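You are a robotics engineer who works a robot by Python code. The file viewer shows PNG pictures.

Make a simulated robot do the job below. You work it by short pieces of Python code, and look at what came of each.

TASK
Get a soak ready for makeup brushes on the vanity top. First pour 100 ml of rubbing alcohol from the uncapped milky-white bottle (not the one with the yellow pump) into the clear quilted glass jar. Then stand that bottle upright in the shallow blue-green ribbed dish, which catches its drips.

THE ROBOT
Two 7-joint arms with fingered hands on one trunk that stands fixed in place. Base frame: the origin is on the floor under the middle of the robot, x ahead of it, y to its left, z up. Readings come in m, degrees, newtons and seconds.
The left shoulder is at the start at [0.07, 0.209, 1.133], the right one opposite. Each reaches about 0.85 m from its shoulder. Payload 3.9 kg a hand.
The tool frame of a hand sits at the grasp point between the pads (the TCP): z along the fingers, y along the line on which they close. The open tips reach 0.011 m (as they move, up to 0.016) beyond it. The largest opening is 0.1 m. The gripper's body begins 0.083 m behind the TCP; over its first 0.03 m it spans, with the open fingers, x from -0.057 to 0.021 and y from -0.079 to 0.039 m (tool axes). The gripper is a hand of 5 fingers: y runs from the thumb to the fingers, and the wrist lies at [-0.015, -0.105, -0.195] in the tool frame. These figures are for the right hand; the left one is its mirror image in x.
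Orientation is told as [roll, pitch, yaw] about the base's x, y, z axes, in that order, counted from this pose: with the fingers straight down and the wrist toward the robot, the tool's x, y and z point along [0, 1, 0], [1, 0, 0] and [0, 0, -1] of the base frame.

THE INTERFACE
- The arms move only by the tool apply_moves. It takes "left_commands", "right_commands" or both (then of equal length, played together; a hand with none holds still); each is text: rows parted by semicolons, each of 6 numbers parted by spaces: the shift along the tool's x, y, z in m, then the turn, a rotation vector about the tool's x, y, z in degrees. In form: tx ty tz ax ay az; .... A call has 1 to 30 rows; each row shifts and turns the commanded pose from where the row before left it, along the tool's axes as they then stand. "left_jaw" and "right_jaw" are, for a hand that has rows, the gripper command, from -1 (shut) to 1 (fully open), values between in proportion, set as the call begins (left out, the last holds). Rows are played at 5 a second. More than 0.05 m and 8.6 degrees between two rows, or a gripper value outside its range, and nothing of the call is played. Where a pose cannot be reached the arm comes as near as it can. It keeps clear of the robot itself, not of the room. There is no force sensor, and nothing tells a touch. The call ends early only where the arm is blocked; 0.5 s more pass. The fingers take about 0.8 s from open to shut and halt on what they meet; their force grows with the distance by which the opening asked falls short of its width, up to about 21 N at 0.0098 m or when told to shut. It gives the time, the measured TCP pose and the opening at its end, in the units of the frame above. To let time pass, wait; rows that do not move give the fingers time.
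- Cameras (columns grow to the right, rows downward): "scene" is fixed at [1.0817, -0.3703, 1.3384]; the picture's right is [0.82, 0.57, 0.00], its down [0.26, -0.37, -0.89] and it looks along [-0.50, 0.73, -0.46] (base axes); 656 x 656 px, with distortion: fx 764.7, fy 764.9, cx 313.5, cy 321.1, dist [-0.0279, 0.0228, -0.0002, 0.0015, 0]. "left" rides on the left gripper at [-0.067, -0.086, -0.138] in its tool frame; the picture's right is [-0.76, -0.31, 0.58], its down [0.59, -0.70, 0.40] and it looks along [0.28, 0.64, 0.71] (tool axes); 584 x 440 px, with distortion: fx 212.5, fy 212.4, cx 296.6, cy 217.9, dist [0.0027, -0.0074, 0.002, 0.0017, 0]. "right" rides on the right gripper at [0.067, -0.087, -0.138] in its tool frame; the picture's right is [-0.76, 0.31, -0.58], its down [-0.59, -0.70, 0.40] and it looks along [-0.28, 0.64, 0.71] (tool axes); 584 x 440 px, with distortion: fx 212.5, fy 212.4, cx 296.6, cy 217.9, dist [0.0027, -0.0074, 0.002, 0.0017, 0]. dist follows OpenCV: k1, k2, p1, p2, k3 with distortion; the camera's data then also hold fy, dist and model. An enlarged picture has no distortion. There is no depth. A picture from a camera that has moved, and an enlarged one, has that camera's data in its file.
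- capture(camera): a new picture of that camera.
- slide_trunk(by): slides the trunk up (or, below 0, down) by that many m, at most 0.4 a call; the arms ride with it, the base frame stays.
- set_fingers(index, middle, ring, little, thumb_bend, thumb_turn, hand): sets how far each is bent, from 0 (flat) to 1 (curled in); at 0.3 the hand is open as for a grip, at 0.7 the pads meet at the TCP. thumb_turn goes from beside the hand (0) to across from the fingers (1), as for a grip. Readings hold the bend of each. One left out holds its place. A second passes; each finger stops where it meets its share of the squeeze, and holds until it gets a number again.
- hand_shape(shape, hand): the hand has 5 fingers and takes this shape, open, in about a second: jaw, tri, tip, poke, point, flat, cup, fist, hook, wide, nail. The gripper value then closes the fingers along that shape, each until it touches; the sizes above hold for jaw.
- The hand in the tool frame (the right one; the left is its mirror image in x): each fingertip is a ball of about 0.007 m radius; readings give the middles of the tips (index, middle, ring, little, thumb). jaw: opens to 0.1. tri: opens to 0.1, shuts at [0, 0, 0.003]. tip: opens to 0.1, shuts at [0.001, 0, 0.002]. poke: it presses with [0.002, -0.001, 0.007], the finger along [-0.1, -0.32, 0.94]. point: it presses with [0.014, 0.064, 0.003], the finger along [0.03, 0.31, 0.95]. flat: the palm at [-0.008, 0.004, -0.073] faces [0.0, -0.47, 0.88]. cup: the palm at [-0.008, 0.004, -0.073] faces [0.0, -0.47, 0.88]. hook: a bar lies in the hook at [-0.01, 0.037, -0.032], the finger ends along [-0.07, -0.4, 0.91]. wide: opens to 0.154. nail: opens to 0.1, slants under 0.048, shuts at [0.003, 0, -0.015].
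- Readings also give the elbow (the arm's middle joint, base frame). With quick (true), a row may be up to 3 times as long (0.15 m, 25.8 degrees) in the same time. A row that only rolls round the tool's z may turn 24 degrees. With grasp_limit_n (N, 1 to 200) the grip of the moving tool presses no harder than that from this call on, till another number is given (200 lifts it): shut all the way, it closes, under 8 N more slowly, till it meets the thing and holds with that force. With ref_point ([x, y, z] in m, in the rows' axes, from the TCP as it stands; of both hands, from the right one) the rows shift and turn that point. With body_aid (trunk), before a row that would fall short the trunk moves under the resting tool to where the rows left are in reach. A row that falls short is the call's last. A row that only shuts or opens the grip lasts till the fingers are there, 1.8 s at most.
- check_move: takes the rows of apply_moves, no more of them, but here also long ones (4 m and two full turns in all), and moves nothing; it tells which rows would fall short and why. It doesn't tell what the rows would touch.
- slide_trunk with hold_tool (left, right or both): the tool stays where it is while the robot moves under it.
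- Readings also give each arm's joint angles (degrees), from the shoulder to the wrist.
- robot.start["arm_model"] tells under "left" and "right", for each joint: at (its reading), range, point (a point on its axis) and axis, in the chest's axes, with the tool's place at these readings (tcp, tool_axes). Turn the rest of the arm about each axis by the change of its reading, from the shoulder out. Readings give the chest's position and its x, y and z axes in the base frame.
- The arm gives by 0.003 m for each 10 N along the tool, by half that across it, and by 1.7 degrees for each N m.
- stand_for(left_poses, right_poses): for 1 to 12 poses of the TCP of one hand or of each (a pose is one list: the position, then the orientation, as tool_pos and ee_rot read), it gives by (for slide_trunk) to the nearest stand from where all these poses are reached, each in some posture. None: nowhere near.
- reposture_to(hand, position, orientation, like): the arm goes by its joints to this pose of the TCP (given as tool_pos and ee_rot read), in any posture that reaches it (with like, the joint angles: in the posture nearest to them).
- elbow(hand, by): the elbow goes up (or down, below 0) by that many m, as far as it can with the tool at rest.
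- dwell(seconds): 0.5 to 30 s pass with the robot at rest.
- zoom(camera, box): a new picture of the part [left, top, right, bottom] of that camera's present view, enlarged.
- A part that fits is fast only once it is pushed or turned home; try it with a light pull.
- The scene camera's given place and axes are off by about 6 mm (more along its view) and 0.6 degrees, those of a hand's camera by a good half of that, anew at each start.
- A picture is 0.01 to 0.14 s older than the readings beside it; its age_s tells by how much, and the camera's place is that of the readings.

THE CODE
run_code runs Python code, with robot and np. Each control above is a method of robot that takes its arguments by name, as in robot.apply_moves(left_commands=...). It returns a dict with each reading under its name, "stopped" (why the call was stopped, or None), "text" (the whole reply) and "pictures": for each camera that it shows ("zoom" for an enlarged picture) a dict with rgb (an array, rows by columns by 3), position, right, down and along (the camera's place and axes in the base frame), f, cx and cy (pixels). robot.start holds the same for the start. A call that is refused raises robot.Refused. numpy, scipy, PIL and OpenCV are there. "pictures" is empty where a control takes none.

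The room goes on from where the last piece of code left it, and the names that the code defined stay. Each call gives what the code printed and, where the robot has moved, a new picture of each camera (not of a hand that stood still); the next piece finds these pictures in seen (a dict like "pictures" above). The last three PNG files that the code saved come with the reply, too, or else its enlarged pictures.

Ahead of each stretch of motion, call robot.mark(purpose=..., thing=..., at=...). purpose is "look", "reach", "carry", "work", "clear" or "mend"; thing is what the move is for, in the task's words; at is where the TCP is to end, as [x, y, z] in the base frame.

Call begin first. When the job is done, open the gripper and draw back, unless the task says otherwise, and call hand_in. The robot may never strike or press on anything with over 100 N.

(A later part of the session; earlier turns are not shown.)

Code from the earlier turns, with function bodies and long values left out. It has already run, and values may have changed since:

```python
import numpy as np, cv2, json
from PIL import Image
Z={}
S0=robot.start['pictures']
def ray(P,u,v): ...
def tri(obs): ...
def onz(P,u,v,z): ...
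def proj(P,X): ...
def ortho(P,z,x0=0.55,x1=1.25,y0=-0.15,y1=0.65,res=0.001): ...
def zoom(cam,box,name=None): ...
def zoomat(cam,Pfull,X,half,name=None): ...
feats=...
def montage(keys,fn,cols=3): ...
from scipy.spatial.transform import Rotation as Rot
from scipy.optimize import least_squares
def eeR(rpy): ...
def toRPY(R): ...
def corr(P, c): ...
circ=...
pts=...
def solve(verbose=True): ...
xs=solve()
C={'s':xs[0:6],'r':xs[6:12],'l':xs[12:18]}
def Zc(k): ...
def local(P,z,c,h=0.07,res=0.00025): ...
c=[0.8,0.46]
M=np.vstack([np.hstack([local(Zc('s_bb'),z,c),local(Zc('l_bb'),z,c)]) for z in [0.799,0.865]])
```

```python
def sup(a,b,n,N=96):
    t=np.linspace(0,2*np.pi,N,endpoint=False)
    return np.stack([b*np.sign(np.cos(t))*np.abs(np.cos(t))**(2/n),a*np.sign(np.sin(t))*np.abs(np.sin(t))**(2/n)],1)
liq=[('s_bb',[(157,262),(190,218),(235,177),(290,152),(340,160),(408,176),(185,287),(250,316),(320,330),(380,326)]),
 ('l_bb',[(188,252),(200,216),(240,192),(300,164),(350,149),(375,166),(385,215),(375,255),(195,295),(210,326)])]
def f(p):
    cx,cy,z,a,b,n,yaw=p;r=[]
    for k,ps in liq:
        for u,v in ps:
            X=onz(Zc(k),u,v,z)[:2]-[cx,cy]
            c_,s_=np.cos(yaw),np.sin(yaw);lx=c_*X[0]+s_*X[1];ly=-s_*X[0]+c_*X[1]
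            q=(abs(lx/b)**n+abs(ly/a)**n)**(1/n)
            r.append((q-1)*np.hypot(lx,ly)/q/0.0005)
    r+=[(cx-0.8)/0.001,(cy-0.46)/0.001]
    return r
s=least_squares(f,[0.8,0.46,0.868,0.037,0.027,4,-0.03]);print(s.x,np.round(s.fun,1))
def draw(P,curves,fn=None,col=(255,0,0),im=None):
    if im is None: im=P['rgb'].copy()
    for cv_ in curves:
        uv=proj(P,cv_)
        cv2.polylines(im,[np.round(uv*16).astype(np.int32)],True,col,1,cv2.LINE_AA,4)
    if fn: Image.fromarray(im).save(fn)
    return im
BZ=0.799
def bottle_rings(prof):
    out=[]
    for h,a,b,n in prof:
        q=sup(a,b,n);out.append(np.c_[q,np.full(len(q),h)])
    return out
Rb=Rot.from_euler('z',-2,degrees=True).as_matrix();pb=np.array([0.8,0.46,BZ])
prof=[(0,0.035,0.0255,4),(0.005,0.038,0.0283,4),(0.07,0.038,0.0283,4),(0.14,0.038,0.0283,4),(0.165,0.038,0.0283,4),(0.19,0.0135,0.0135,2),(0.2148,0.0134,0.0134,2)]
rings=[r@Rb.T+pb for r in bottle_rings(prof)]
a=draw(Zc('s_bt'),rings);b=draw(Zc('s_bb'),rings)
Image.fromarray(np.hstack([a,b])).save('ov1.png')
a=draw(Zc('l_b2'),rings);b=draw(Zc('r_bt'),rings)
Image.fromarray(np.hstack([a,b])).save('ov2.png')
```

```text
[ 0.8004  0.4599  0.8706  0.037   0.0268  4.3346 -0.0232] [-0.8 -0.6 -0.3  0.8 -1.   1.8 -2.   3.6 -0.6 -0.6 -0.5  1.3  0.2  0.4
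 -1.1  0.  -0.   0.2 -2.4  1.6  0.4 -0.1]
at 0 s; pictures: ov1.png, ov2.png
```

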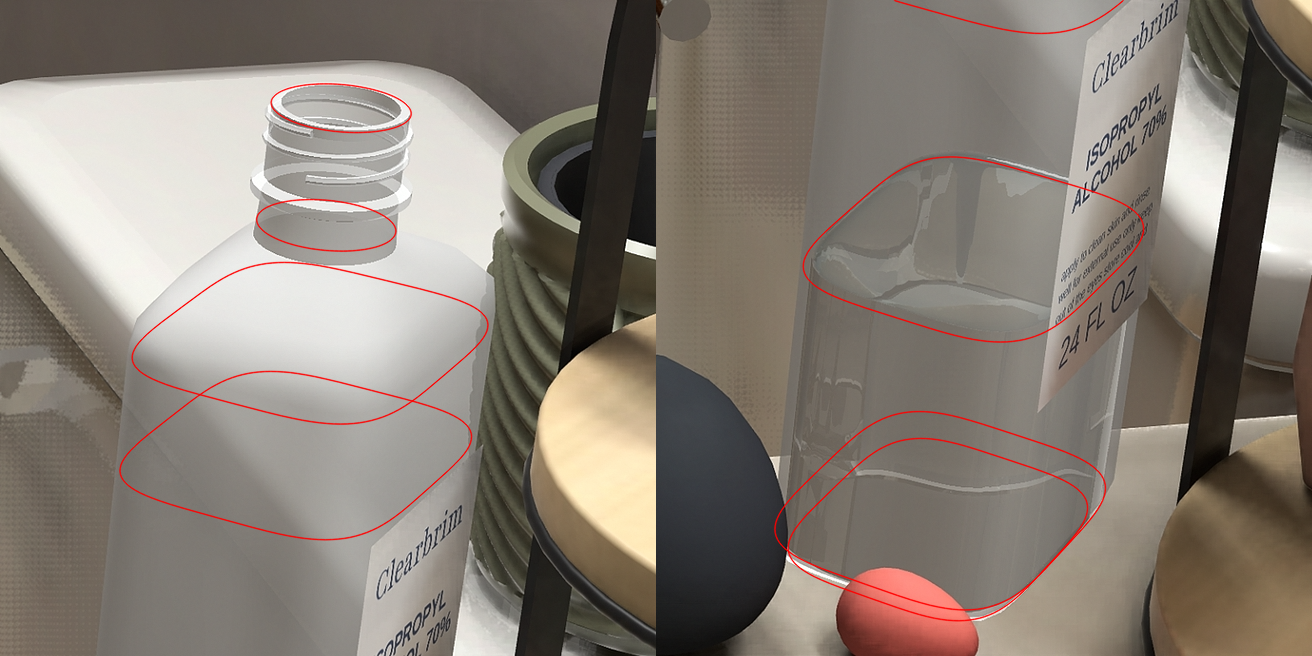

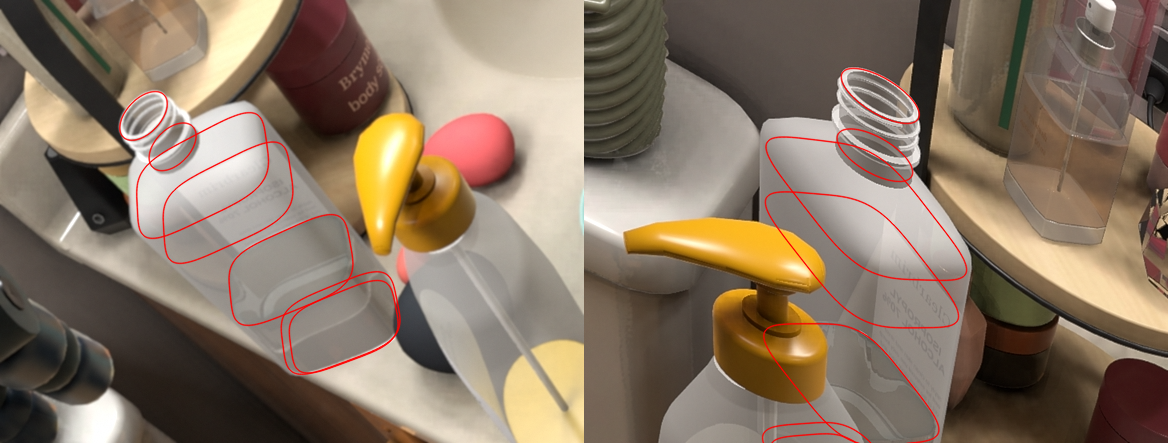

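```python
zoom('scene',[440,120,656,470],'s_tray')
zoom('right',[20,0,260,150],'r_wide')
zoom('left',[190,60,400,340],'l_wide')
```

```text
at 0 s; pictures: 036_zoom.png, 037_zoom.png, 038_zoom.png
```

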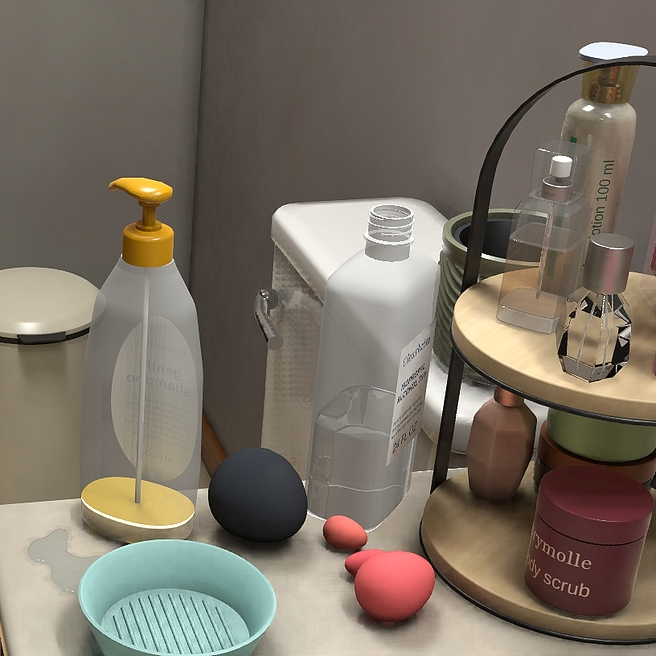

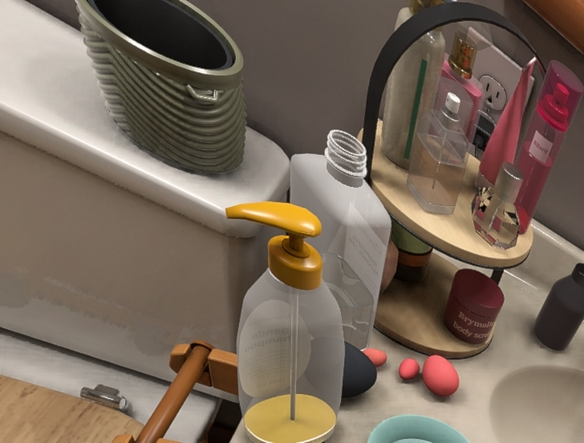

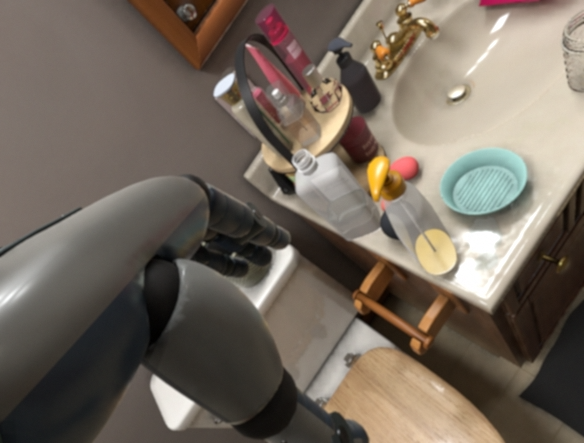

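```python
def fitcirc(obs,init,fixr=None):
    def f(c):
        r=[]
        for P,ps in obs:
            for u,v in ps:
                X=onz(P,u,v,c[2]);r.append((np.hypot(*(X[:2]-c[:2]))-c[3])/0.001)
        return r
    s=least_squares(f,init);return s.x,np.round(s.fun,1)
print('upper',fitcirc([(Zc('s_tray'),[(453,318),(462,295),(500,274),(470,353),(530,382),(600,396),(655,398)]),
 (Zc('l_f_mouth'),[(79,190),(100,265),(160,305),(230,317),(450,205),(540,95)]),
 (Zc('r_wide'),[(533,240),(510,262),(450,245),(400,205),(366,140)])],[0.93,0.49,0.96,0.09]))
print('lower',fitcirc([(Zc('s_tray'),[(421,520),(440,490),(440,565),(520,610),(620,630)]),
 (Zc('r_wide'),[(495,335),(465,355),(420,345),(380,325)])],[0.93,0.49,0.81,0.09]))
print('pot rim',fitcirc([(Zc('s_tray'),[(442,232),(460,214),(500,208),(460,256),(500,262)]),
 (Zc('r_wide'),[(243,60),(225,80),(170,72),(110,30),(215,25)])],[0.75,0.8,0.95,0.06]))
print('black',tri([(Zc('s_tray'),258,495),(Zc('r_wide'),345,368),(Zc('l_bottle'),310,280)]))
print('lotion top',tri([(Zc('s_tray'),613,50),(Zc('l_wide'),225,87)]))
print('tank corner',tri([(Zc('l_wide'),293,250),(Zc('r_wide'),235,215)]))
print('corner',onz(Zc('l_bottle'),470,430,0.799),onz(Zc('s_pump'),17,570,0.799))
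for z in [0.85,0.9,0.95,1.0]:
    print(z,onz(Zc('s_tray'),445,440,z),onz(Zc('r_wide'),370,120,z))
# strap as vertical line: intersect azimuths
def az(P,u,v):
    o,d=ray(P,u,v);return o[:2],d[:2]/np.linalg.norm(d[:2])
def isect(a,b):
    t=np.linalg.solve(np.c_[a[1],-b[1]],b[0]-a[0]);return a[0]+t[0]*a[1]
print('strap',isect(az(Zc('s_tray'),447,420),az(Zc('r_f_mouth'),400,250)),isect(az(Zc('s_tray'),447,420),az(Zc('l_f_mouth'),230,240)))
for z in [0.96]:
    M=np.hstack([local(Zc('s_tray'),z,[0.86,0.48],0.14,0.0005),local(Zc('l_wide'),z,[0.86,0.48],0.14,0.0005)])
Image.fromarray(M).save('loc.png')
```

```text
upper (array([0.9377, 0.474 , 0.9636, 0.0937]), array([-2.3, -3.2,  0. ,  4.5,  3.7, -1.4, -6.3,  4.2,  1.8,  0.2,  3.4,
        5.7,  3.8, -0.4,  2.1, -0.7, -8.9, -6. ]))
lower (array([0.94  , 0.4734, 0.812 , 0.093 ]), array([ 0.1, -1. ,  1.3, -1.4,  0.1,  0.2,  1.2, -2.6,  2. ]))
pot rim (array([0.8086, 0.7239, 0.9115, 0.0595]), array([-7.1, -2.4,  6.1,  4.4, -3.4, -1.9, -0.1,  8.5, -2.8, -1.3]))
black (array([0.7592, 0.3902, 0.8256]), [0.002, 0.0065, 0.0054])
lotion top (array([0.8997, 0.5168, 1.1164]), [0.0019, 0.0019])
tank corner (array([0.7974, 0.6146, 0.8106]), [0.0039, 0.0039])
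corner [0.5852 0.3119 0.799 ] [0.5872 0.3069 0.799 ]
0.85 [0.8466 0.4897 0.85  ] [1.0373 0.7369 0.85  ]
0.9 [0.8707 0.4011 0.9   ] [0.978  0.6622 0.9   ]
0.95 [0.8949 0.3125 0.95  ] [0.9186 0.5875 0.95  ]
1.0 [0.919  0.2239 1.    ] [0.8592 0.5128 1.    ]
strap [0.8446 0.4939] [0.8444 0.4946]
at 0 s; pictures: loc.png
```

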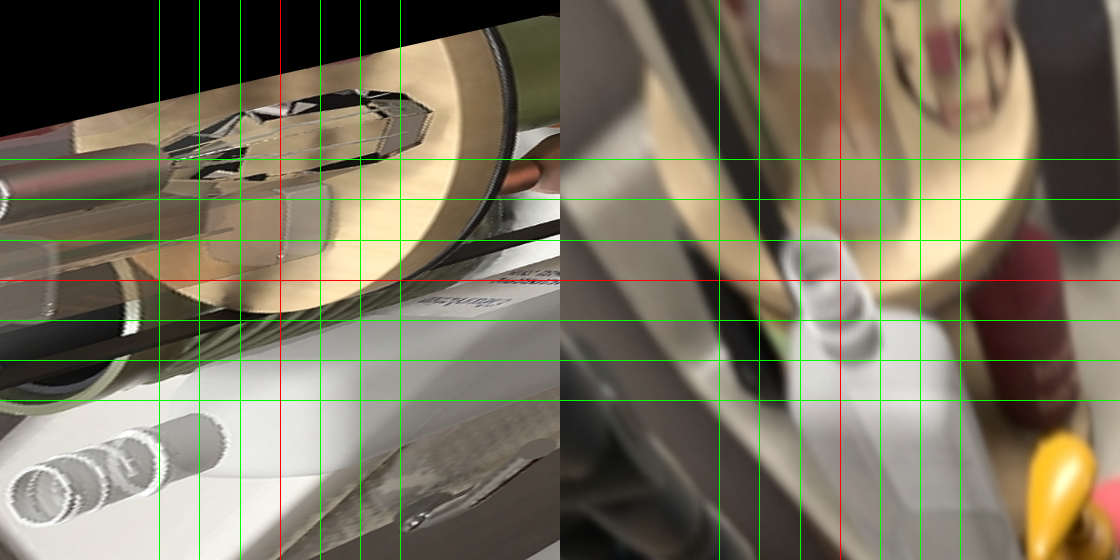

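```python
AM=robot.start['arm_model']['left']
q0=np.array(AM['at']);AX=np.array(AM['axis']);AX/=np.linalg.norm(AX,axis=1)[:,None];PT=np.array(AM['point']);RNG=np.array(AM['range'])
def orth(R):
    U,_,Vt=np.linalg.svd(R);return U@Vt
T0R=orth(np.array(AM['tool_axes']).T);T0p=np.array(AM['tcp'])
chest=np.array(robot.start['chest position'])
def fk(q,ch=None,full=False):
    ch=chest if ch is None else ch
    R=np.eye(3);t=np.zeros(3);axs=[];ps=[]
    for i in range(7):
        axs.append(R@AX[i]);ps.append(R@PT[i]+t+ch)
        Ri=Rot.from_rotvec(AX[i]*np.radians(q[i]-q0[i])).as_matrix()
        t=t+R@(PT[i]-Ri@PT[i]);R=R@Ri
    p=R@T0p+t+ch;Rt=R@T0R
    return (p,Rt,np.array(axs),np.array(ps)) if full else (p,Rt)
def ik(p,R,q,ch=None,it=60):
    q=q.copy()
    for _ in range(it):
        pp,RR,axs,ps=fk(q,ch,True)
        e=np.r_[p-pp,0.2*Rot.from_matrix(R@RR.T).as_rotvec()]
        if np.linalg.norm(e)<1e-5:break
        J=np.r_[np.cross(axs,pp-ps).T,0.2*axs.T]
        free=np.ones(7,bool)
        for _ in range(3):
            Jf=J*free;dq=np.degrees(Jf.T@np.linalg.solve(Jf@Jf.T+1e-5*np.eye(6),e))
            bad=((q+dq>RNG[:,1])|(q+dq<RNG[:,0]))&free
            if not bad.any():break
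            free&=~bad
        q=np.clip(q+dq*min(1,10/max(abs(dq).max(),1e-9)),RNG[:,0],RNG[:,1])
    return q,np.linalg.norm(e)
def side(psi,pitch=0):
    c,s=np.cos(np.radians(psi)),np.sin(np.radians(psi))
    R=np.array([[0,0,-1],[-s,c,0],[c,s,0]],float).T
    return Rot.from_rotvec(R[:,1]*np.radians(pitch)).as_matrix()@R
from scipy.spatial.transform import Slerp
from scipy.interpolate import CubicSpline,PchipInterpolator
def rows_of(poses,p,R):
    out=[]
    for pn,Rn in poses:
        out.append(np.r_[R.T@(pn-p),np.degrees(Rot.from_matrix(R.T@Rn).as_rotvec())]);p,R=pn,Rn
    return np.array(out)
def txt(rows): return '; '.join(' '.join('%.5f'%v for v in r) for r in rows)
cmd=[np.array(robot.start['left_tool_pos']),eeR(robot.start['left_ee_rot'])]
print(cmd,fk(q0))
PSI=-15
Rg=side(PSI);pg=np.array([0.800,0.460,0.927])
ppre=pg-0.10*Rg[:,2]
def ease(n,a=0.25):
    t=(np.arange(n)+0.5)/n;v=np.minimum(1,np.minimum(t,1-t)/a+0.12);return np.cumsum(v)/v.sum()
def bez(P,s):
    P=[np.array(p,float) for p in P]
    while len(P)>1:P=[(1-s)*a+s*b for a,b in zip(P[:-1],P[1:])]
    return P[0]
def slerp(Ra,Rb,s): return Ra@Rot.from_rotvec(s*Rot.from_matrix(Ra.T@Rb).as_rotvec()).as_matrix()
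print('angle',np.degrees(Rot.from_matrix(cmd[1].T@Rg).magnitude()))
path1=[(bez([cmd[0],[0.56,0.48,1.10],ppre-0.10*Rg[:,2]+[0,0,0.01],ppre],s),slerp(cmd[1],Rg,min(1,s*1.08))) for s in ease(22)]
q=q0.copy()
for p,R in path1+[(pg,Rg)]:
    q,e=ik(p,R,q);ps=fk(q,None,True)[3];print(p,np.round(q),round(e,4),ps[3],ps[5])
r=rows_of(path1,*cmd);print(np.linalg.norm(r[:,:3],axis=1).max(),np.linalg.norm(r[:,3:],axis=1).max())
print(robot.check_move(left_commands=txt(rows_of(path1+[(pg,Rg)],*cmd)))['text'])
```

```text
[array([0.492 , 0.3772, 1.1716]), array([[-0.3007,  0.9537,  0.    ],
       [ 0.9537,  0.3007,  0.    ],
       [ 0.    ,  0.    , -1.    ]])] (array([0.4907, 0.3775, 1.1719]), array([[-0.3011,  0.9536,  0.    ],
       [ 0.9536,  0.3011,  0.    ],
       [ 0.    ,  0.    , -1.    ]]))
angle 103.37657645263256
[0.4944 0.3808 1.169 ] [169. -19. -42. 107.  60. -54. -24.] 0.0 [0.1429 0.1348 1.4045] [0.3868 0.3652 1.3625]
[0.4989 0.3874 1.164 ] [169. -17. -42. 107.  61. -52. -25.] 0.0 [0.1447 0.1439 1.4064] [0.3862 0.3749 1.3548]
[0.5053 0.3967 1.1562] [169. -14. -42. 108.  63. -49. -27.] 0.0 [0.1469 0.1577 1.4087] [0.3851 0.3885 1.3427]
[0.5136 0.4083 1.1452] [168. -10. -41. 108.  65. -45. -30.] 0.0 [0.1489 0.1772 1.4111] [0.3837 0.405  1.3252]
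[0.5237 0.4216 1.1307] [168.  -5. -41. 109.  69. -40. -35.] 0.0 [0.15   0.204  1.4126] [0.382  0.4235 1.3016]
[0.5342 0.4345 1.1142] [169.   2. -39. 109.  73. -35. -42.] 0.0 [0.1485 0.2367 1.4117] [0.3806 0.4407 1.2743]
[0.5447 0.4461 1.097 ] [169.  10. -37. 109.  79. -28. -51.] 0.0 [0.1436 0.2748 1.4066] [0.3796 0.4553 1.2452]
[0.5551 0.4564 1.0793] [170.  17. -35. 109.  89. -24. -64.] 0.0 [0.1398 0.3121 1.3959] [0.3795 0.4672 1.2146]
[0.5656 0.4655 1.0615] [170.  25. -34. 109. 104. -21. -81.] 0.0 [0.1374 0.3472 1.3799] [0.3802 0.4765 1.1831]
[0.5762 0.4732 1.0437] [167.  30. -33. 108. 120. -25. -92.] 0.0 [0.1473 0.3667 1.3647] [0.3821 0.4831 1.151 ]
[0.587  0.4798 1.0262] [163.  33. -32. 107. 132. -31. -98.] 0.0 [0.1614 0.3809 1.3489] [0.3853 0.487  1.1188]
[0.598  0.4851 1.0093] [ 159.   38.  -29.  105.  141.  -37. -100.] 0.0 [0.1731 0.3966 1.3295] [0.3901 0.4884 1.0869]
[0.6095 0.4892 0.9933] [ 154.   42.  -26.  103.  148.  -42. -102.] 0.0 [0.1825 0.4127 1.3068] [0.3964 0.4873 1.0557]
[0.6213 0.4922 0.9783] [ 149.   47.  -20.  100.  153.  -47. -103.] 0.0 [0.1902 0.4277 1.2812] [0.4046 0.4838 1.0257]
[0.6336 0.4939 0.9648] [ 142.   52.  -13.   97.  158.  -51. -103.] 0.0 [0.1972 0.4401 1.2537] [0.4146 0.4779 0.9974]
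[0.6465 0.4945 0.9529] [ 134.   55.   -5.   94.  161.  -55. -102.] 0.0 [0.2055 0.4478 1.2261] [0.4267 0.4697 0.9712]
[0.6601 0.4939 0.9428] [ 124.   61.   10.   90.  162.  -57. -105.] 0.0 [0.2038 0.4599 1.1888] [0.4409 0.4595 0.9475]
[0.6735 0.4923 0.9354] [ 109.   65.   29.   86.  162.  -58. -107.] 0.0 [0.2036 0.4652 1.1523] [0.4561 0.448  0.9279]
[0.6848 0.4903 0.9309] [  99.   65.   39.   82.  163.  -60. -106.] 0.0 [0.2115 0.4615 1.1336] [0.4693 0.4391 0.9159]
[0.6937 0.4883 0.9285] [  98.   62.   40.   80.  164.  -60. -105.] 0.0 [0.2207 0.4561 1.1319] [0.4782 0.4372 0.9135]
[0.7    0.4868 0.9274] [  96.   62.   42.   78.  164.  -59. -106.] 0.0 [0.2249 0.4534 1.1284] [0.4845 0.4357 0.9124]
[0.7034 0.4859 0.927 ] [  95.   61.   43.   78.  164.  -59. -106.] 0.0 [0.2271 0.4519 1.1266] [0.4879 0.4348 0.912 ]
[0.8   0.46  0.927] [  81.   42.   58.   48.  163.  -45. -110.] 0.0 [0.2935 0.3849 1.0826] [0.5845 0.4089 0.912 ]
0.023440995589919314 6.291566230826208
every row is in reach
left fingertips at the last pose, as now bent (base frame): [[0.814, 0.513, 0.932], [0.818, 0.514, 0.915], [0.815, 0.516, 0.898], [0.793, 0.517, 0.883], [0.788, 0.403, 0.926]]
at 0 s; pictures: scene
```

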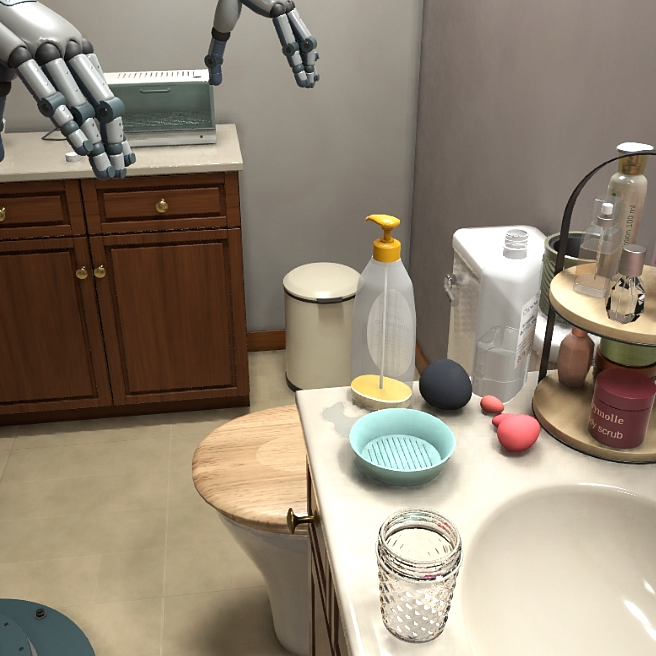

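```python
def Rz(a): return Rot.from_euler('z',a,degrees=True).as_matrix()
HB=0.2148;RIN=0.011
JAR=np.array([0.8851,0.0669,0.8959]);DISH=np.array([0.7688,0.2563,0.804])
# bottle frame in tool frame
Rb0=Rz(-1.5);pb0=np.array([0.8,0.46,BZ])
Rtb=Rg.T@Rb0;ptb=Rg.T@(pb0-pg)
def tool_from_bottle(pb,Rb): 
    R=Rb@Rtb.T;return pb-R@ptb,R
def pour_bottle(lip,beta,off,th):
    # beta: bottle yaw, tilt toward azimuth beta-90+off
    a=np.radians(beta-90+off);d=np.array([np.cos(a),np.sin(a),0]);u=np.cross([0,0,1],d)
    Rt=Rot.from_rotvec(u*np.radians(th)).as_matrix();Rb=Rt@Rz(beta)
    return lip-Rt@(d*RIN+[0,0,HB]),Rb
def plan(beta,off,bd):
    a=np.radians(beta-90+off);d=np.array([np.cos(a),np.sin(a),0])
    lip=JAR-0.008*d+[0,0,0.02]
    K=[(pg,Rg),(pg+[-0.01,0,0.21],Rg),tool_from_bottle(np.array([0.80,0.22,1.0]),Rz(beta))]
    for th,dz,back in [(30,0.2,0.03),(60,0.07,0.02),(80,0.005,0),(100,0,0),(70,0.03,0),(30,0.15,0.05)]:
        K.append(tool_from_bottle(*pour_bottle(lip+[0,0,dz]-back*d,beta,off,th)))
    K.append(tool_from_bottle(DISH+[0,0,0.06],Rz(bd)));K.append(tool_from_bottle(DISH,Rz(bd)))
    K.append((K[-1][0]-0.12*K[-1][1][:,2],K[-1][1]))
    return K
def sim(K,q,start,ch,show=True):
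    p,R=start;out=[]
    for pn,Rn in K:
        n=int(max(np.linalg.norm(pn-p)/0.02,np.degrees(Rot.from_matrix(R.T@Rn).magnitude())/5,1))+1
        em=0
        for s in np.arange(1,n+1)/n:
            q,e=ik(p+(pn-p)*s,slerp(R,Rn,s),q,ch);em=max(em,e)
        p,R=pn,Rn;ps=fk(q,ch,True)[3]
        if show:print(p,np.round(q),round(em,4),'elb',ps[3],'wr',ps[5])
        out.append(q)
    return out
for dz,beta,off in [(0,5,20),(-0.1,10,12)]:
    ch=chest+[0,0,dz];print(dz,beta,off)
    qs=sim([(ppre,Rg)]+plan(beta,off,35),q0.copy(),(cmd[0]+[0,0,dz],cmd[1]),ch)
K=plan(5,20,35)
print(robot.check_move(left_commands=txt(rows_of([(ppre,Rg)]+K,*cmd)))['text'])
```

```text
0 5 20
[0.7034 0.4859 0.927 ] [  95.   61.   42.   78.  164.  -59. -106.] 0.0 elb [0.2277 0.4516 1.1273] wr [0.4879 0.4348 0.912 ]
[0.8   0.46  0.927] [  82.   42.   55.   48.  164.  -46. -108.] 0.0 elb [0.2951 0.3835 1.0851] wr [0.5845 0.4089 0.912 ]
[0.79  0.46  1.137] [  74.   58.  108.   67.  164.  -32. -159.] 0.0271 elb [0.2412 0.4386 1.0933] wr [0.579  0.4241 1.0895]
[0.8   0.22  1.128] [  63.   25.  123.   70.  164.  -76. -159.] 0.0428 elb [0.317  0.31   1.0237] wr [0.6066 0.1394 1.0617]
[0.8467 0.1493 1.0462] [  75.   -6.   92.   12.  164.  -64. -159.] 0.0528 elb [0.3433 0.1477 1.0647] wr [0.6628 0.0723 0.9834]
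[0.8392 0.1654 0.952 ] [  69.   -1.   65.   12.  164.  -61. -159.] 0.0755 elb [0.3329 0.179  1.019 ] wr [0.6401 0.1405 0.8827]
[0.8448 0.1534 0.9167] [  70.    2.   41.   12.  164.  -51. -159.] 0.1017 elb [0.3326 0.1993 1.0147] wr [0.6391 0.1854 0.8724]
[0.8464 0.1499 0.9418] [  73.    3.   22.   12.  164.  -49. -159.] 0.1339 elb [0.336  0.2129 1.0222] wr [0.6464 0.2158 0.888 ]
[0.8457 0.1515 0.9265] [  69.    0.   53.   12.  164.  -56. -159.] 0.1273 elb [0.331  0.1868 1.013 ] wr [0.6358 0.1577 0.8694]
[0.8382 0.1674 0.9962] [  72.   -5.   92.   12.  164.  -64. -159.] 0.0817 elb [0.3397 0.1538 1.0476] wr [0.6551 0.0855 0.9463]
[0.7688 0.2563 0.992 ] [  55.    8.  134.   50.  163. -104. -150.] 0.0383 elb [0.3179 0.2261 0.9873] wr [0.626  0.087  0.9769]
[0.7688 0.2563 0.932 ] [  55.    4.  131.   38.  160. -100. -142.] 0.0 elb [0.3169 0.2063 0.9846] wr [0.626  0.087  0.9169]
[0.6571 0.2123 0.932 ] [  33.   11.  136.   78.  161. -121. -145.] 0.0 elb [0.2436 0.2454 0.9062] wr [0.5144 0.043  0.9169]
-0.1 10 12
[0.7034 0.4859 0.927 ] [  36.   70.  136.   88.  163.  -39. -157.] 0.0116 elb [0.1549 0.4739 0.9537] wr [0.4879 0.4366 0.9079]
[0.8   0.46  0.927] [  54.   49.  131.   62.  161.  -31. -171.] 0.0069 elb [0.2467 0.4117 0.9278] wr [0.5845 0.4088 0.9119]
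[0.79  0.46  1.137] [  74.   53.  122.   61.  161.  -26. -171.] 0.0526 elb [0.2595 0.4244 0.9975] wr [0.5921 0.4299 1.0583]
[0.8   0.22  1.128] [  69.   13.  137.   62.  161.  -82. -171.] 0.0594 elb [0.3432 0.2522 0.9516] wr [0.625  0.1043 1.066 ]
[0.851  0.1512 1.0462] [  82.   -7.  107.   15.  161.  -69. -171.] 0.0478 elb [0.3505 0.1472 1.006 ] wr [0.6743 0.0531 0.9801]
[0.8444 0.1677 0.952 ] [  75.   -1.   79.   15.  161.  -68. -171.] 0.0654 elb [0.3456 0.1745 0.9559] wr [0.6639 0.1112 0.8608]
[0.8494 0.1553 0.9167] [  75.    2.   58.   15.  161.  -63. -171.] 0.0849 elb [0.3436 0.192  0.944 ] wr [0.6585 0.152  0.8271]
[0.8508 0.1518 0.9418] [  77.    3.   40.   15.  161.  -60. -171.] 0.118 elb [0.3451 0.2062 0.947 ] wr [0.6612 0.1875 0.8281]
[0.8501 0.1534 0.9265] [  74.   -0.   69.   15.  161.  -66. -171.] 0.1111 elb [0.3434 0.1804 0.9463] wr [0.6583 0.1251 0.8361]
[0.8435 0.1697 0.9962] [  79.   -6.  107.   15.  161.  -70. -171.] 0.0685 elb [0.3494 0.1527 0.9885] wr [0.6727 0.0649 0.9425]
[0.7688 0.2563 0.992 ] [  80.   -3.  123.   15.  161.  -82. -171.] 0.1022 elb [0.354  0.1713 0.9996] wr [0.685  0.1076 0.9719]
[0.7688 0.2563 0.932 ] [  75.   -3.  123.   15.  161.  -82. -171.] 0.1062 elb [0.3503 0.1709 0.9772] wr [0.678  0.1067 0.9235]
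[0.6571 0.2123 0.932 ] [  75.   -4.  123.   15.  161.  -82. -171.] 0.2009 elb [0.3491 0.166  0.9746] wr [0.6751 0.0962 0.9179]
left hand would fall short: row 3, 4, 5, 6, 7, 8, 9, 10, 11 (row 3: joint 5, 7 at its end (1 is at the shoulder); short by 0.096 m and 1.0 degrees; another posture of the arm reaches the last pose; with body_aid the robot looks for a place from which the rows are in reach)
left fingertips at the last pose, as now bent (base frame): [[0.637, 0.263, 0.937], [0.64, 0.267, 0.92], [0.636, 0.266, 0.903], [0.618, 0.255, 0.888], [0.681, 0.159, 0.931]]
at 0 s; pictures: scene
```

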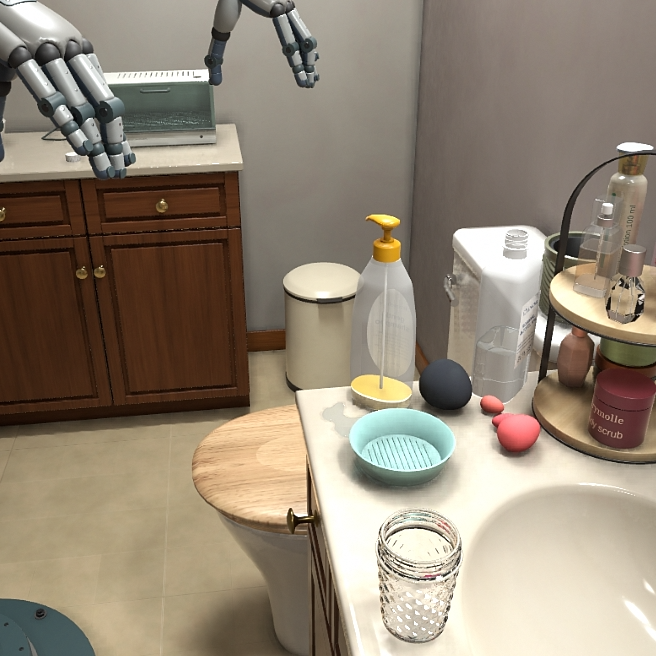

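```python
for dz,beta,off,qi in [(0,5,20,[60,45,70,78,10,45,60]),(-0.1,10,12,[60,45,70,78,10,45,60]),(0,5,20,[95,61,42,78,-16,59,74])]:
    ch=chest+[0,0,dz];print(dz,beta,off)
    q,e=ik(ppre,Rg,np.array(qi,float),ch)
    qs=sim([(ppre,Rg)]+plan(beta,off,35),q,(ppre,Rg),ch)
K=plan(5,20,35)
print(robot.stand_for(left_poses=[list(np.round(np.r_[p,toRPY(R)],4)) for p,R in K])['text'])
```

```text
0 5 20
[0.7034 0.4859 0.927 ] [ 86.  65.  57.  78. -50.  56.  39.] 0.0 elb [0.2138 0.4589 1.1085] wr [0.4879 0.4347 0.912 ]
[0.8   0.46  0.927] [ 80.  43.  60.  48. -42.  45.  46.] 0.0 elb [0.2923 0.3858 1.0806] wr [0.5845 0.4088 0.912 ]
[0.79  0.46  1.137] [109.  57.  58.  71. -12.  39.  10.] 0.0 elb [0.2423 0.4372 1.1784] wr [0.5745 0.4088 1.122 ]
[0.8   0.22  1.128] [109.  29.  57.  77.  -8.  82.  -4.] 0.0 elb [0.3233 0.3286 1.2055] wr [0.5917 0.1448 1.113 ]
[0.8467 0.1493 1.0462] [ 98.   9.  51.  51.  -3.  76. -25.] 0.0 elb [0.3569 0.2306 1.1579] wr [0.6363 0.0785 1.0432]
[0.8392 0.1654 0.952 ] [ 92.   5.  41.  46.  -4.  74. -43.] 0.0 elb [0.3583 0.2159 1.122 ] wr [0.6296 0.0929 0.9618]
[0.8448 0.1534 0.9167] [ 85.  -2.  38.  32.   0.  68. -60.] 0.0 elb [0.3528 0.1815 1.0837] wr [0.6372 0.0766 0.9337]
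[0.8464 0.1499 0.9418] [ 89.  -3.  36.  35.   4.  67. -81.] 0.0 elb [0.3556 0.1785 1.1056] wr [0.6417 0.0669 0.964 ]
[0.8457 0.1515 0.9265] [ 86.  -1.  40.  35.  -1.  70. -51.] 0.0 elb [0.3544 0.1871 1.09  ] wr [0.6369 0.0772 0.9401]
[0.8382 0.1674 0.9962] [ 95.  10.  48.  52.  -6.  77. -19.] 0.0 elb [0.3572 0.238  1.1385] wr [0.6279 0.0966 0.9932]
[0.7688 0.2563 0.992 ] [ 92.   8.  48.  50.  -5. 111.  -7.] 0.0 elb [0.3578 0.2295 1.1258] wr [0.626 0.087 0.977]
[0.7688 0.2563 0.932 ] [ 82.   4.  49.  38.  -5. 106.  -3.] 0.0 elb [0.3527 0.2069 1.0761] wr [0.626 0.087 0.917]
[0.6571 0.2123 0.932 ] [ 98.   8.  38.  78.  -8. 136.  -2.] 0.0 elb [0.3575 0.2298 1.1513] wr [0.5144 0.043  0.917 ]
-0.1 10 12
[0.7034 0.4859 0.927 ] [ 98.  74.  61.  88. -37.  47.  22.] 0.0 elb [0.1759 0.4785 1.0348] wr [0.4879 0.4347 0.912 ]
[0.8   0.46  0.927] [ 93.  52.  62.  62. -30.  42.  28.] 0.0 elb [0.2677 0.42   1.0297] wr [0.5845 0.4088 0.912 ]
[0.79  0.46  1.137] [120.  55.  58.  69.   9.  35.  -9.] 0.0 elb [0.2372 0.4314 1.1137] wr [0.5745 0.4088 1.122 ]
[0.8   0.22  1.128] [120.  24.  55.  72.   5.  83. -14.] 0.0 elb [0.3147 0.3052 1.1544] wr [0.599  0.1269 1.113 ]
[0.851  0.1512 1.0462] [107.   5.  48.  48.   5.  77. -31.] 0.0 elb [0.3512 0.2142 1.0998] wr [0.6467 0.0664 1.0278]
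[0.8444 0.1677 0.952 ] [103.   5.  35.  52.  -1.  78. -44.] 0.0 elb [0.3555 0.2156 1.0767] wr [0.6365 0.0917 0.935 ]
[0.8494 0.1553 0.9167] [ 99.   0.  30.  46.  -0.  74. -57.] 0.0 elb [0.3577 0.1955 1.0537] wr [0.6395 0.0844 0.9032]
[0.8508 0.1518 0.9418] [104.  -0.  27.  50.   3.  69. -74.] 0.0 elb [0.3547 0.1937 1.0797] wr [0.6395 0.0844 0.9336]
[0.8501 0.1534 0.9265] [ 99.   1.  33.  46.   0.  75. -51.] 0.0 elb [0.3578 0.1969 1.0539] wr [0.6412 0.0801 0.9111]
[0.8435 0.1697 0.9962] [105.   8.  45.  53.   1.  80. -25.] 0.0 elb [0.3532 0.2286 1.0871] wr [0.6392 0.085  0.9778]
[0.7688 0.2563 0.992 ] [107.  10.  45.  59.   3. 112. -12.] 0.0 elb [0.35   0.2408 1.0976] wr [0.626 0.087 0.977]
[0.7688 0.2563 0.932 ] [100.   9.  44.  55.   2. 111.  -8.] 0.0 elb [0.3566 0.2318 1.0612] wr [0.626 0.087 0.917]
[0.6571 0.2123 0.932 ] [115.   9.  37.  89.   1. 134.  -5.] 0.0 elb [0.3401 0.2366 1.1327] wr [0.5144 0.043  0.917 ]
0 5 20
[0.7034 0.4859 0.927 ] [103.  55.  28.  78. -44.  62.  48.] 0.0 elb [0.2457 0.4384 1.148 ] wr [0.488  0.4347 0.912 ]
[0.8   0.46  0.927] [ 89.  37.  36.  48. -32.  48.  56.] 0.0 elb [0.3097 0.3677 1.1047] wr [0.5845 0.4088 0.912 ]
[0.79  0.46  1.137] [124.  48.  31.  71. -11.  39.  29.] 0.0 elb [0.2528 0.4136 1.2261] wr [0.5745 0.4088 1.122 ]
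[0.8   0.22  1.128] [121.  19.  35.  77.   8.  75.  12.] 0.0 elb [0.32   0.2848 1.2578] wr [0.5917 0.1448 1.113 ]
[0.8467 0.1493 1.0462] [105.   1.  30.  51.  16.  71. -14.] 0.0 elb [0.3539 0.1978 1.1858] wr [0.6363 0.0785 1.0432]
[0.8392 0.1654 0.952 ] [ 97.  -3.  20.  46.  15.  70. -33.] 0.0 elb [0.3574 0.1832 1.141 ] wr [0.6296 0.0929 0.9618]
[0.8448 0.1534 0.9167] [ 88.  -8.  17.  32.  19.  65. -53.] 0.0 elb [0.3519 0.1618 1.094 ] wr [0.6372 0.0766 0.9336]
[0.8464 0.1499 0.9418] [ 92.  -9.  15.  35.  23.  63. -73.] 0.0 elb [0.3532 0.1562 1.1162] wr [0.6417 0.0669 0.964 ]
[0.8457 0.1515 0.9265] [ 89.  -7.  19.  35.  18.  66. -44.] 0.0 elb [0.3535 0.1655 1.1021] wr [0.6369 0.0772 0.9401]
[0.8382 0.1674 0.9962] [101.   1.  27.  52.  12.  72.  -8.] 0.0 elb [0.3569 0.2026 1.1656] wr [0.6279 0.0966 0.9932]
[0.7688 0.2563 0.992 ] [ 98.   1.  28.  50.  20. 103.   3.] 0.0 elb [0.358  0.1981 1.1508] wr [0.626 0.087 0.977]
[0.7688 0.2563 0.932 ] [ 87.  -2.  28.  38.  19. 100.   5.] 0.0 elb [0.3547 0.1845 1.0939] wr [0.626 0.087 0.917]
[0.6571 0.2123 0.932 ] [104.  -3.  24.  78.  18. 122.  14.] 0.0 elb [0.3538 0.1821 1.1801] wr [0.5144 0.043  0.917 ]
by: -0.1
at 0 s; pictures: scene
```

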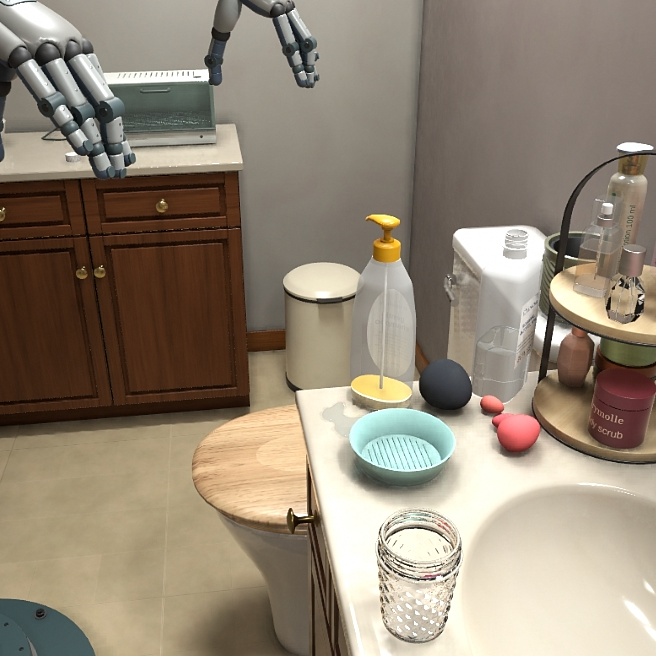

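```python
# hand sample spheres (left tool frame): centre, radius
HS=[([-0.0064,0.055,0],0.011),([0.011,0.057,0.004],0.011),([0.028,0.058,0],0.011),([0.043,0.054,-0.02],0.011),([0,-0.058,0.003],0.012),
    ([-0.008,0.055,-0.04],0.013),([0.045,0.05,-0.05],0.013),([-0.006,0.022,-0.09],0.018),([0.04,0.022,-0.09],0.018),([0,-0.056,-0.045],0.015),([0.003,-0.058,-0.1],0.025),
    ([0.015,-0.03,-0.105],0.042),([0.015,-0.072,-0.151],0.045),([0.015,-0.105,-0.195],0.05),([-0.067,-0.086,-0.138],0.028)]
HC=np.array([h[0] for h in HS],float);HR=np.array([h[1] for h in HS])
def cloud():
    t=np.linspace(0,2*np.pi,40,endpoint=False);O={}
    def ring(c,a,b,z): return np.c_[c[0]+a*np.cos(t),c[1]+b*np.sin(t),np.full(len(t),z)]
    O['pump']=np.vstack([ring((0.6876,0.3502),np.interp(z,[0.8,0.93,0.96,0.99,1.04],[0.043,0.043,0.036,0.018,0.018]),np.interp(z,[0.8,0.93,0.96,0.99,1.04],[0.028,0.028,0.025,0.018,0.016]),z) for z in np.arange(0.8,1.041,0.01)]+[ring((0.668,0.357),0.02,0.012,z) for z in (1.025,1.04)])
    O['sponge']=np.vstack([ring((0.755,0.393),0.034*np.sqrt(max(0,1-((z-0.828)/0.031)**2)),0.034*np.sqrt(max(0,1-((z-0.828)/0.031)**2)),z) for z in np.arange(0.8,0.86,0.005)])
    O['tray']=np.vstack([ring((0.939,0.474),0.096,0.096,z) for z in (0.8,0.812,0.95,0.964)]+[ring((0.8446,0.494),0.004,0.01,z) for z in np.arange(0.8,1.06,0.01)]+[ring((0.939,0.474),0.075,0.075,z) for z in np.arange(0.82,1.13,0.02)])
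    O['jar']=np.vstack([ring(JAR,0.036 if z<0.885 else 0.033,0.036 if z<0.885 else 0.033,z) for z in np.arange(0.8,0.898,0.008)])
    O['dish']=ring(DISH,0.059,0.059,0.83)
    Rr=eeR(robot.start['right_ee_rot']);pr=np.array(robot.start['right_tool_pos'])
    dirs=np.array([[1,0,0],[-1,0,0],[0,1,0],[0,-1,0],[0,0,1],[0,0,-1]])
    O['righthand']=np.vstack([pr+Rr@(c*[-1,1,1])+dirs*r for c,r in zip(HC,HR)])
    return O
OB=cloud()
def clear(p,R):
    c=HC@R.T+p
    return {k:round(float((np.linalg.norm(c[:,None]-v[None],axis=2)-HR[:,None]).min()),3) for k,v in OB.items()}
print('grasp',clear(pg,Rg))
for psi in [-8,-10,-12,-18]: print(psi,clear(pg,side(psi)))
pA=pg-0.14*Rg[:,2]+[0,0,0.012]
for qi in [[95,61,42,78,-16,59,74],[125,45,0,85,-20,65,60],[140,30,-20,85,-10,70,60]]:
    qA,e=ik(pA,Rg,np.array(qi,float));print(np.round(qA,1),e,fk(qA,None,True)[3][3])
    for s in np.linspace(0,1,9):
        p,R=fk(q0+(qA-q0)*s);print('  ',p,np.round(toRPY(R)),clear(p,R)['pump'])
```

```text
grasp {'pump': 0.018, 'sponge': 0.05, 'tray': 0.016, 'jar': 0.306, 'dish': 0.12, 'righthand': 0.394}
-8 {'pump': -0.002, 'sponge': 0.043, 'tray': 0.023, 'jar': 0.303, 'dish': 0.118, 'righthand': 0.377}
-10 {'pump': 0.004, 'sponge': 0.045, 'tray': 0.021, 'jar': 0.303, 'dish': 0.12, 'righthand': 0.382}
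-12 {'pump': 0.009, 'sponge': 0.047, 'tray': 0.019, 'jar': 0.304, 'dish': 0.12, 'righthand': 0.387}
-18 {'pump': 0.026, 'sponge': 0.053, 'tray': 0.013, 'jar': 0.307, 'dish': 0.12, 'righthand': 0.401}
[109.6  65.5  26.8  87.3 -49.4  62.3  43.6] 6.825632281610712e-06 [0.2019 0.466  1.1537]
   [0.4907 0.3775 1.1719] [ 0.  0. 18.] 0.159
   [0.5309 0.3851 1.0875] [-1.  4. 23.] 0.077
   [0.5679 0.3793 1.0103] [-5.  4. 26.] 0.035
   [0.6034 0.3638 0.9471] [-12.   2.  30.] 0.007
   [0.6374 0.3476 0.9042] [-23.  -1.  35.] -0.006
   [0.668  0.3436 0.885 ] [-37.  -3.  42.] -0.007
   [0.6894 0.3647 0.8881] [-54.  -4.  52.] 0.0
   [0.692  0.4171 0.9081] [-72.  -2.  64.] 0.0
   [0.6648 0.4962 0.939 ] [-90.   0.  75.] 0.055
[118.   42.   -2.6  87.3 -39.5  73.5  62. ] 1.059639395082341e-08 [0.2714 0.4029 1.2085]
   [0.4907 0.3775 1.1719] [ 0.  0. 18.] 0.159
   [0.5304 0.4072 1.1174] [-1. -1. 28.] 0.112
   [0.5697 0.4303 1.0657] [-4. -4. 37.] 0.093
   [0.6081 0.4453 1.0193] [-11.  -9.  44.] 0.082
   [0.6427 0.4531 0.9809] [-22. -12.  51.] 0.055
   [0.6698 0.457  0.9534] [-36. -14.  59.] 0.03
   [0.685  0.4622 0.938 ] [-53. -12.  66.] 0.023
   [0.6844 0.4741 0.9342] [-71.  -7.  72.] 0.03
   [0.6648 0.4962 0.939 ] [-90.   0.  75.] 0.055
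[116.2  30.7 -12.   87.3 -33.4  76.8  71.5] 2.0947352188440484e-08 [0.3014 0.3615 1.2165]
   [0.4907 0.3775 1.1719] [ 0.  0. 18.] 0.159
   [0.5309 0.4121 1.125 ] [-1. -2. 30.] 0.121
   [0.5706 0.4416 1.0806] [-5. -7. 41.] 0.112
   [0.6088 0.4636 1.0402] [-12. -12.  49.] 0.085
   [0.643  0.477  1.0052] [-23. -16.  57.] 0.071
   [0.6694 0.4829 0.977 ] [-38. -17.  65.] 0.052
   [0.6839 0.485  0.9568] [-55. -15.  71.] 0.044
   [0.683  0.4879 0.9446] [-72.  -9.  75.] 0.043
   [0.6648 0.4962 0.939 ] [-90.   0.  75.] 0.055
at 0 s; pictures: none, as the robot has not moved
```

```python
pA=pg-0.165*Rg[:,2]+[0,0,0.02]
qA,e=ik(pA,Rg,np.array([140,30,-22,90,-10,72,62.]));print(pA,np.round(qA,1),e)
cl=[clear(*fk(q0+(qA-q0)*s))['pump'] for s in np.linspace(0,1,15)];print(cl)
assert min(cl)>0.05
robot.mark(purpose='reach',thing='uncapped milky-white bottle',at=[float(v) for v in pA])
r=robot.reposture_to(hand='left',position=[float(v) for v in pA],orientation=[float(v) for v in toRPY(Rg)],like=[float(v) for v in qA])
print(r['text'])
```

```text
[0.6406 0.5027 0.947 ] [119.9  30.6 -16.2  92.6 -36.1  80.1  72.2] 2.079046559988719e-08
[0.159, 0.137, 0.126, 0.124, 0.122, 0.106, 0.096, 0.092, 0.083, 0.075, 0.068, 0.063, 0.061, 0.063, 0.07]
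time: 3.3
left_tool_pos: [0.6408, 0.5021, 0.9462]
left_ee_rot: [-90.3, 0.0, 74.8]
left_grip_width: 0.0997
left_shape: jaw
left_bend: [0.3, 0.3, 0.3, 0.3, 0.3, 0.98]
left_fingertips: [[-0.0064, 0.0548, -0.0002], [0.011, 0.0572, 0.004], [0.0283, 0.058, 0.0005], [0.0434, 0.0542, -0.0207], [0.0001, -0.058, 0.0033]]
left_joint angles: [120.3, 32.0, -15.6, 92.6, -37.3, 80.1, 71.4]
left_elbow: [0.2919, 0.367, 1.2334]
right_tool_pos: [0.5886, -0.0006, 1.1784]
right_ee_rot: [0.1, 0.0, 17.6]
right_grip_width: 0.0999
right_shape: jaw
right_bend: [0.3, 0.3, 0.3, 0.3, 0.3, 0.98]
right_fingertips: [[0.0065, 0.0551, 0.0002], [-0.0112, 0.0568, 0.004], [-0.0279, 0.0572, -0.0002], [-0.043, 0.0532, -0.0207], [-0.0001, -0.0577, 0.0029]]
right_joint angles: [155.8, 8.1, 37.0, 81.8, -19.6, -56.3, 38.6]
right_elbow: [0.2102, -0.233, 1.3859]
trunk travel left (down, up): [-0.775, 0.065]
chest position: [-0.001, 0.0007, 1.1348]
chest axes: [[1.0, 0.0, 0.0], [0.0, 1.0, -0.0001], [0.0, 0.0001, 1.0]]
at 3 s; pictures: scene, left
```

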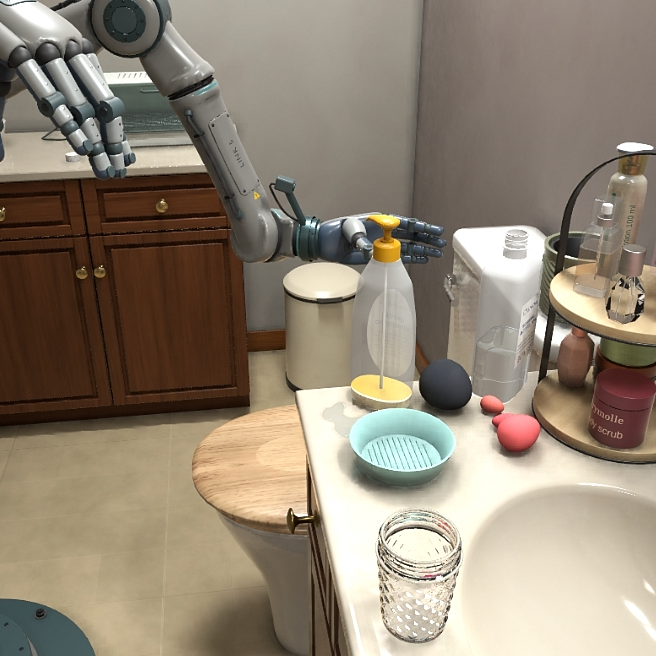

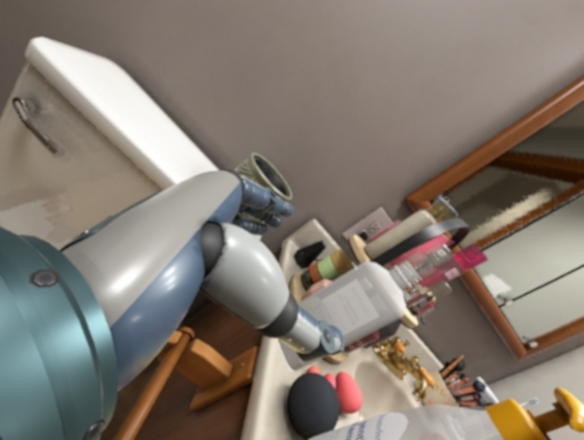

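```python
S1=dict(seen);rA=r
zoom('left',[270,230,440,390],'l_A')
zoom('scene',[220,150,460,300],'s_A')
prof=[(0,0.036,0.026,4.3),(0.006,0.0393,0.029,4.3),(0.07,0.0393,0.029,4.3),(0.128,0.0393,0.029,4.3),(0.168,0.0393,0.029,4.3),(0.187,0.0137,0.0137,2),(0.2148,0.0134,0.0134,2)]
rings=[r_@Rb0.T+pb0 for r_ in bottle_rings(prof)]
draw(Zc('l_A'),rings,'ov1.png')
pm=np.array(rA['left_tool_pos']);Rm=eeR(rA['left_ee_rot'])
im=Z['s_A']['rgb'].copy();P=Zc('s_A')
for c,rr in zip(HC,HR):
    X=pm+Rm@c;u,v=proj(P,X)[0];d=(X-P['position'])@P['along'];cv2.circle(im,(int(u),int(v)),int(rr*P['f']/d),(255,0,0),1)
for c in rA['left_fingertips']:
    u,v=proj(P,pm+Rm@np.array(c))[0];cv2.circle(im,(int(u),int(v)),2,(0,255,0),-1)
Image.fromarray(im).save('ov2.png')
```

```text
at 3 s; pictures: ov1.png, ov2.png
```

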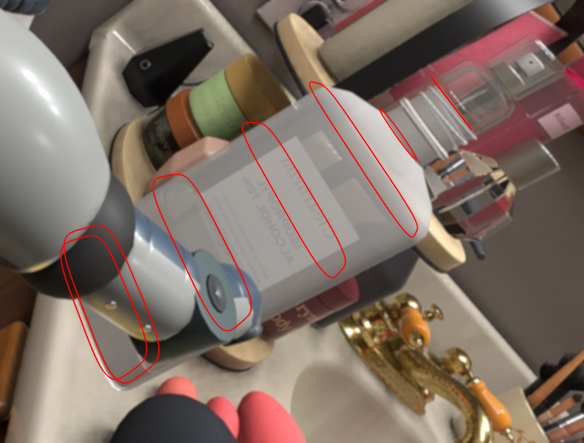

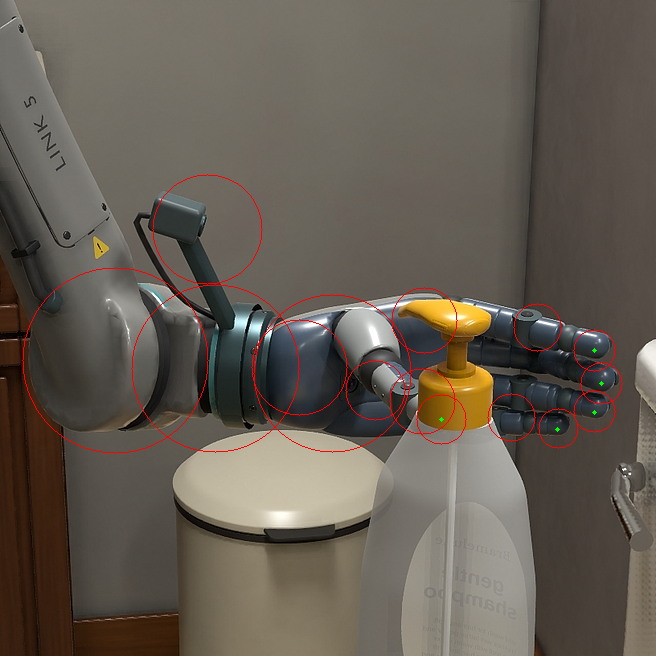

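```python
zoomat('left',S1['left'],[0.8,0.46,1.0],30,'l_A_mouth')
zoomat('left',S1['left'],[0.815,0.46,0.90],48,'l_A_label')
zoom('left',[484,365,584,440],'l_A_pump')
zoomat('left',S1['left'],[0.80,0.42,0.82],60,'l_A_base')
montage(['l_A_mouth','l_A_label','l_A_pump','l_A_base'],'m1.png',2)
zoom('scene',[345,190,455,300],'s_A_tips')
zoom('scene',[50,90,160,200],'s_rtips')
a=Z['s_A_tips']['rgb'].copy();b=Z['s_rtips']['rgb'].copy()
pr=np.array(rA['right_tool_pos']);Rr=eeR(rA['right_ee_rot'])
for c in rA['left_fingertips']:
    u,v=proj(Zc('s_A_tips'),pm+Rm@np.array(c))[0];cv2.circle(a,(int(u),int(v)),2,(0,255,0),-1);cv2.circle(a,(int(u),int(v)),int(0.007*Z['s_A_tips']['f']/1.06),(0,255,0),1);print('L',u,v)
for c in rA['right_fingertips']:
    u,v=proj(Zc('s_rtips'),pr+Rr@np.array(c))[0];cv2.circle(b,(int(u),int(v)),2,(0,255,0),-1);cv2.circle(b,(int(u),int(v)),int(0.007*Z['s_rtips']['f']/0.58),(0,255,0),1);print('R',u,v)
Image.fromarray(np.hstack([a,b])).save('m2.png')
```

```text
L 551.6205409459701 257.09914050801467
L 566.9505938406362 329.1718109321774
L 552.9457125790548 392.3643914928835
L 471.7371168303935 429.1964914675039
L 218.11715026821457 409.11376111663327
R 456.9940737166055 404.73921687966106
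R 402.40593981819666 472.2914285094356
R 331.53261487583563 476.27231012818095
R 211.5645431269902 337.88652910468727
R -315.9218440233594 373.7800188819224
at 3 s; pictures: m1.png, m2.png
```

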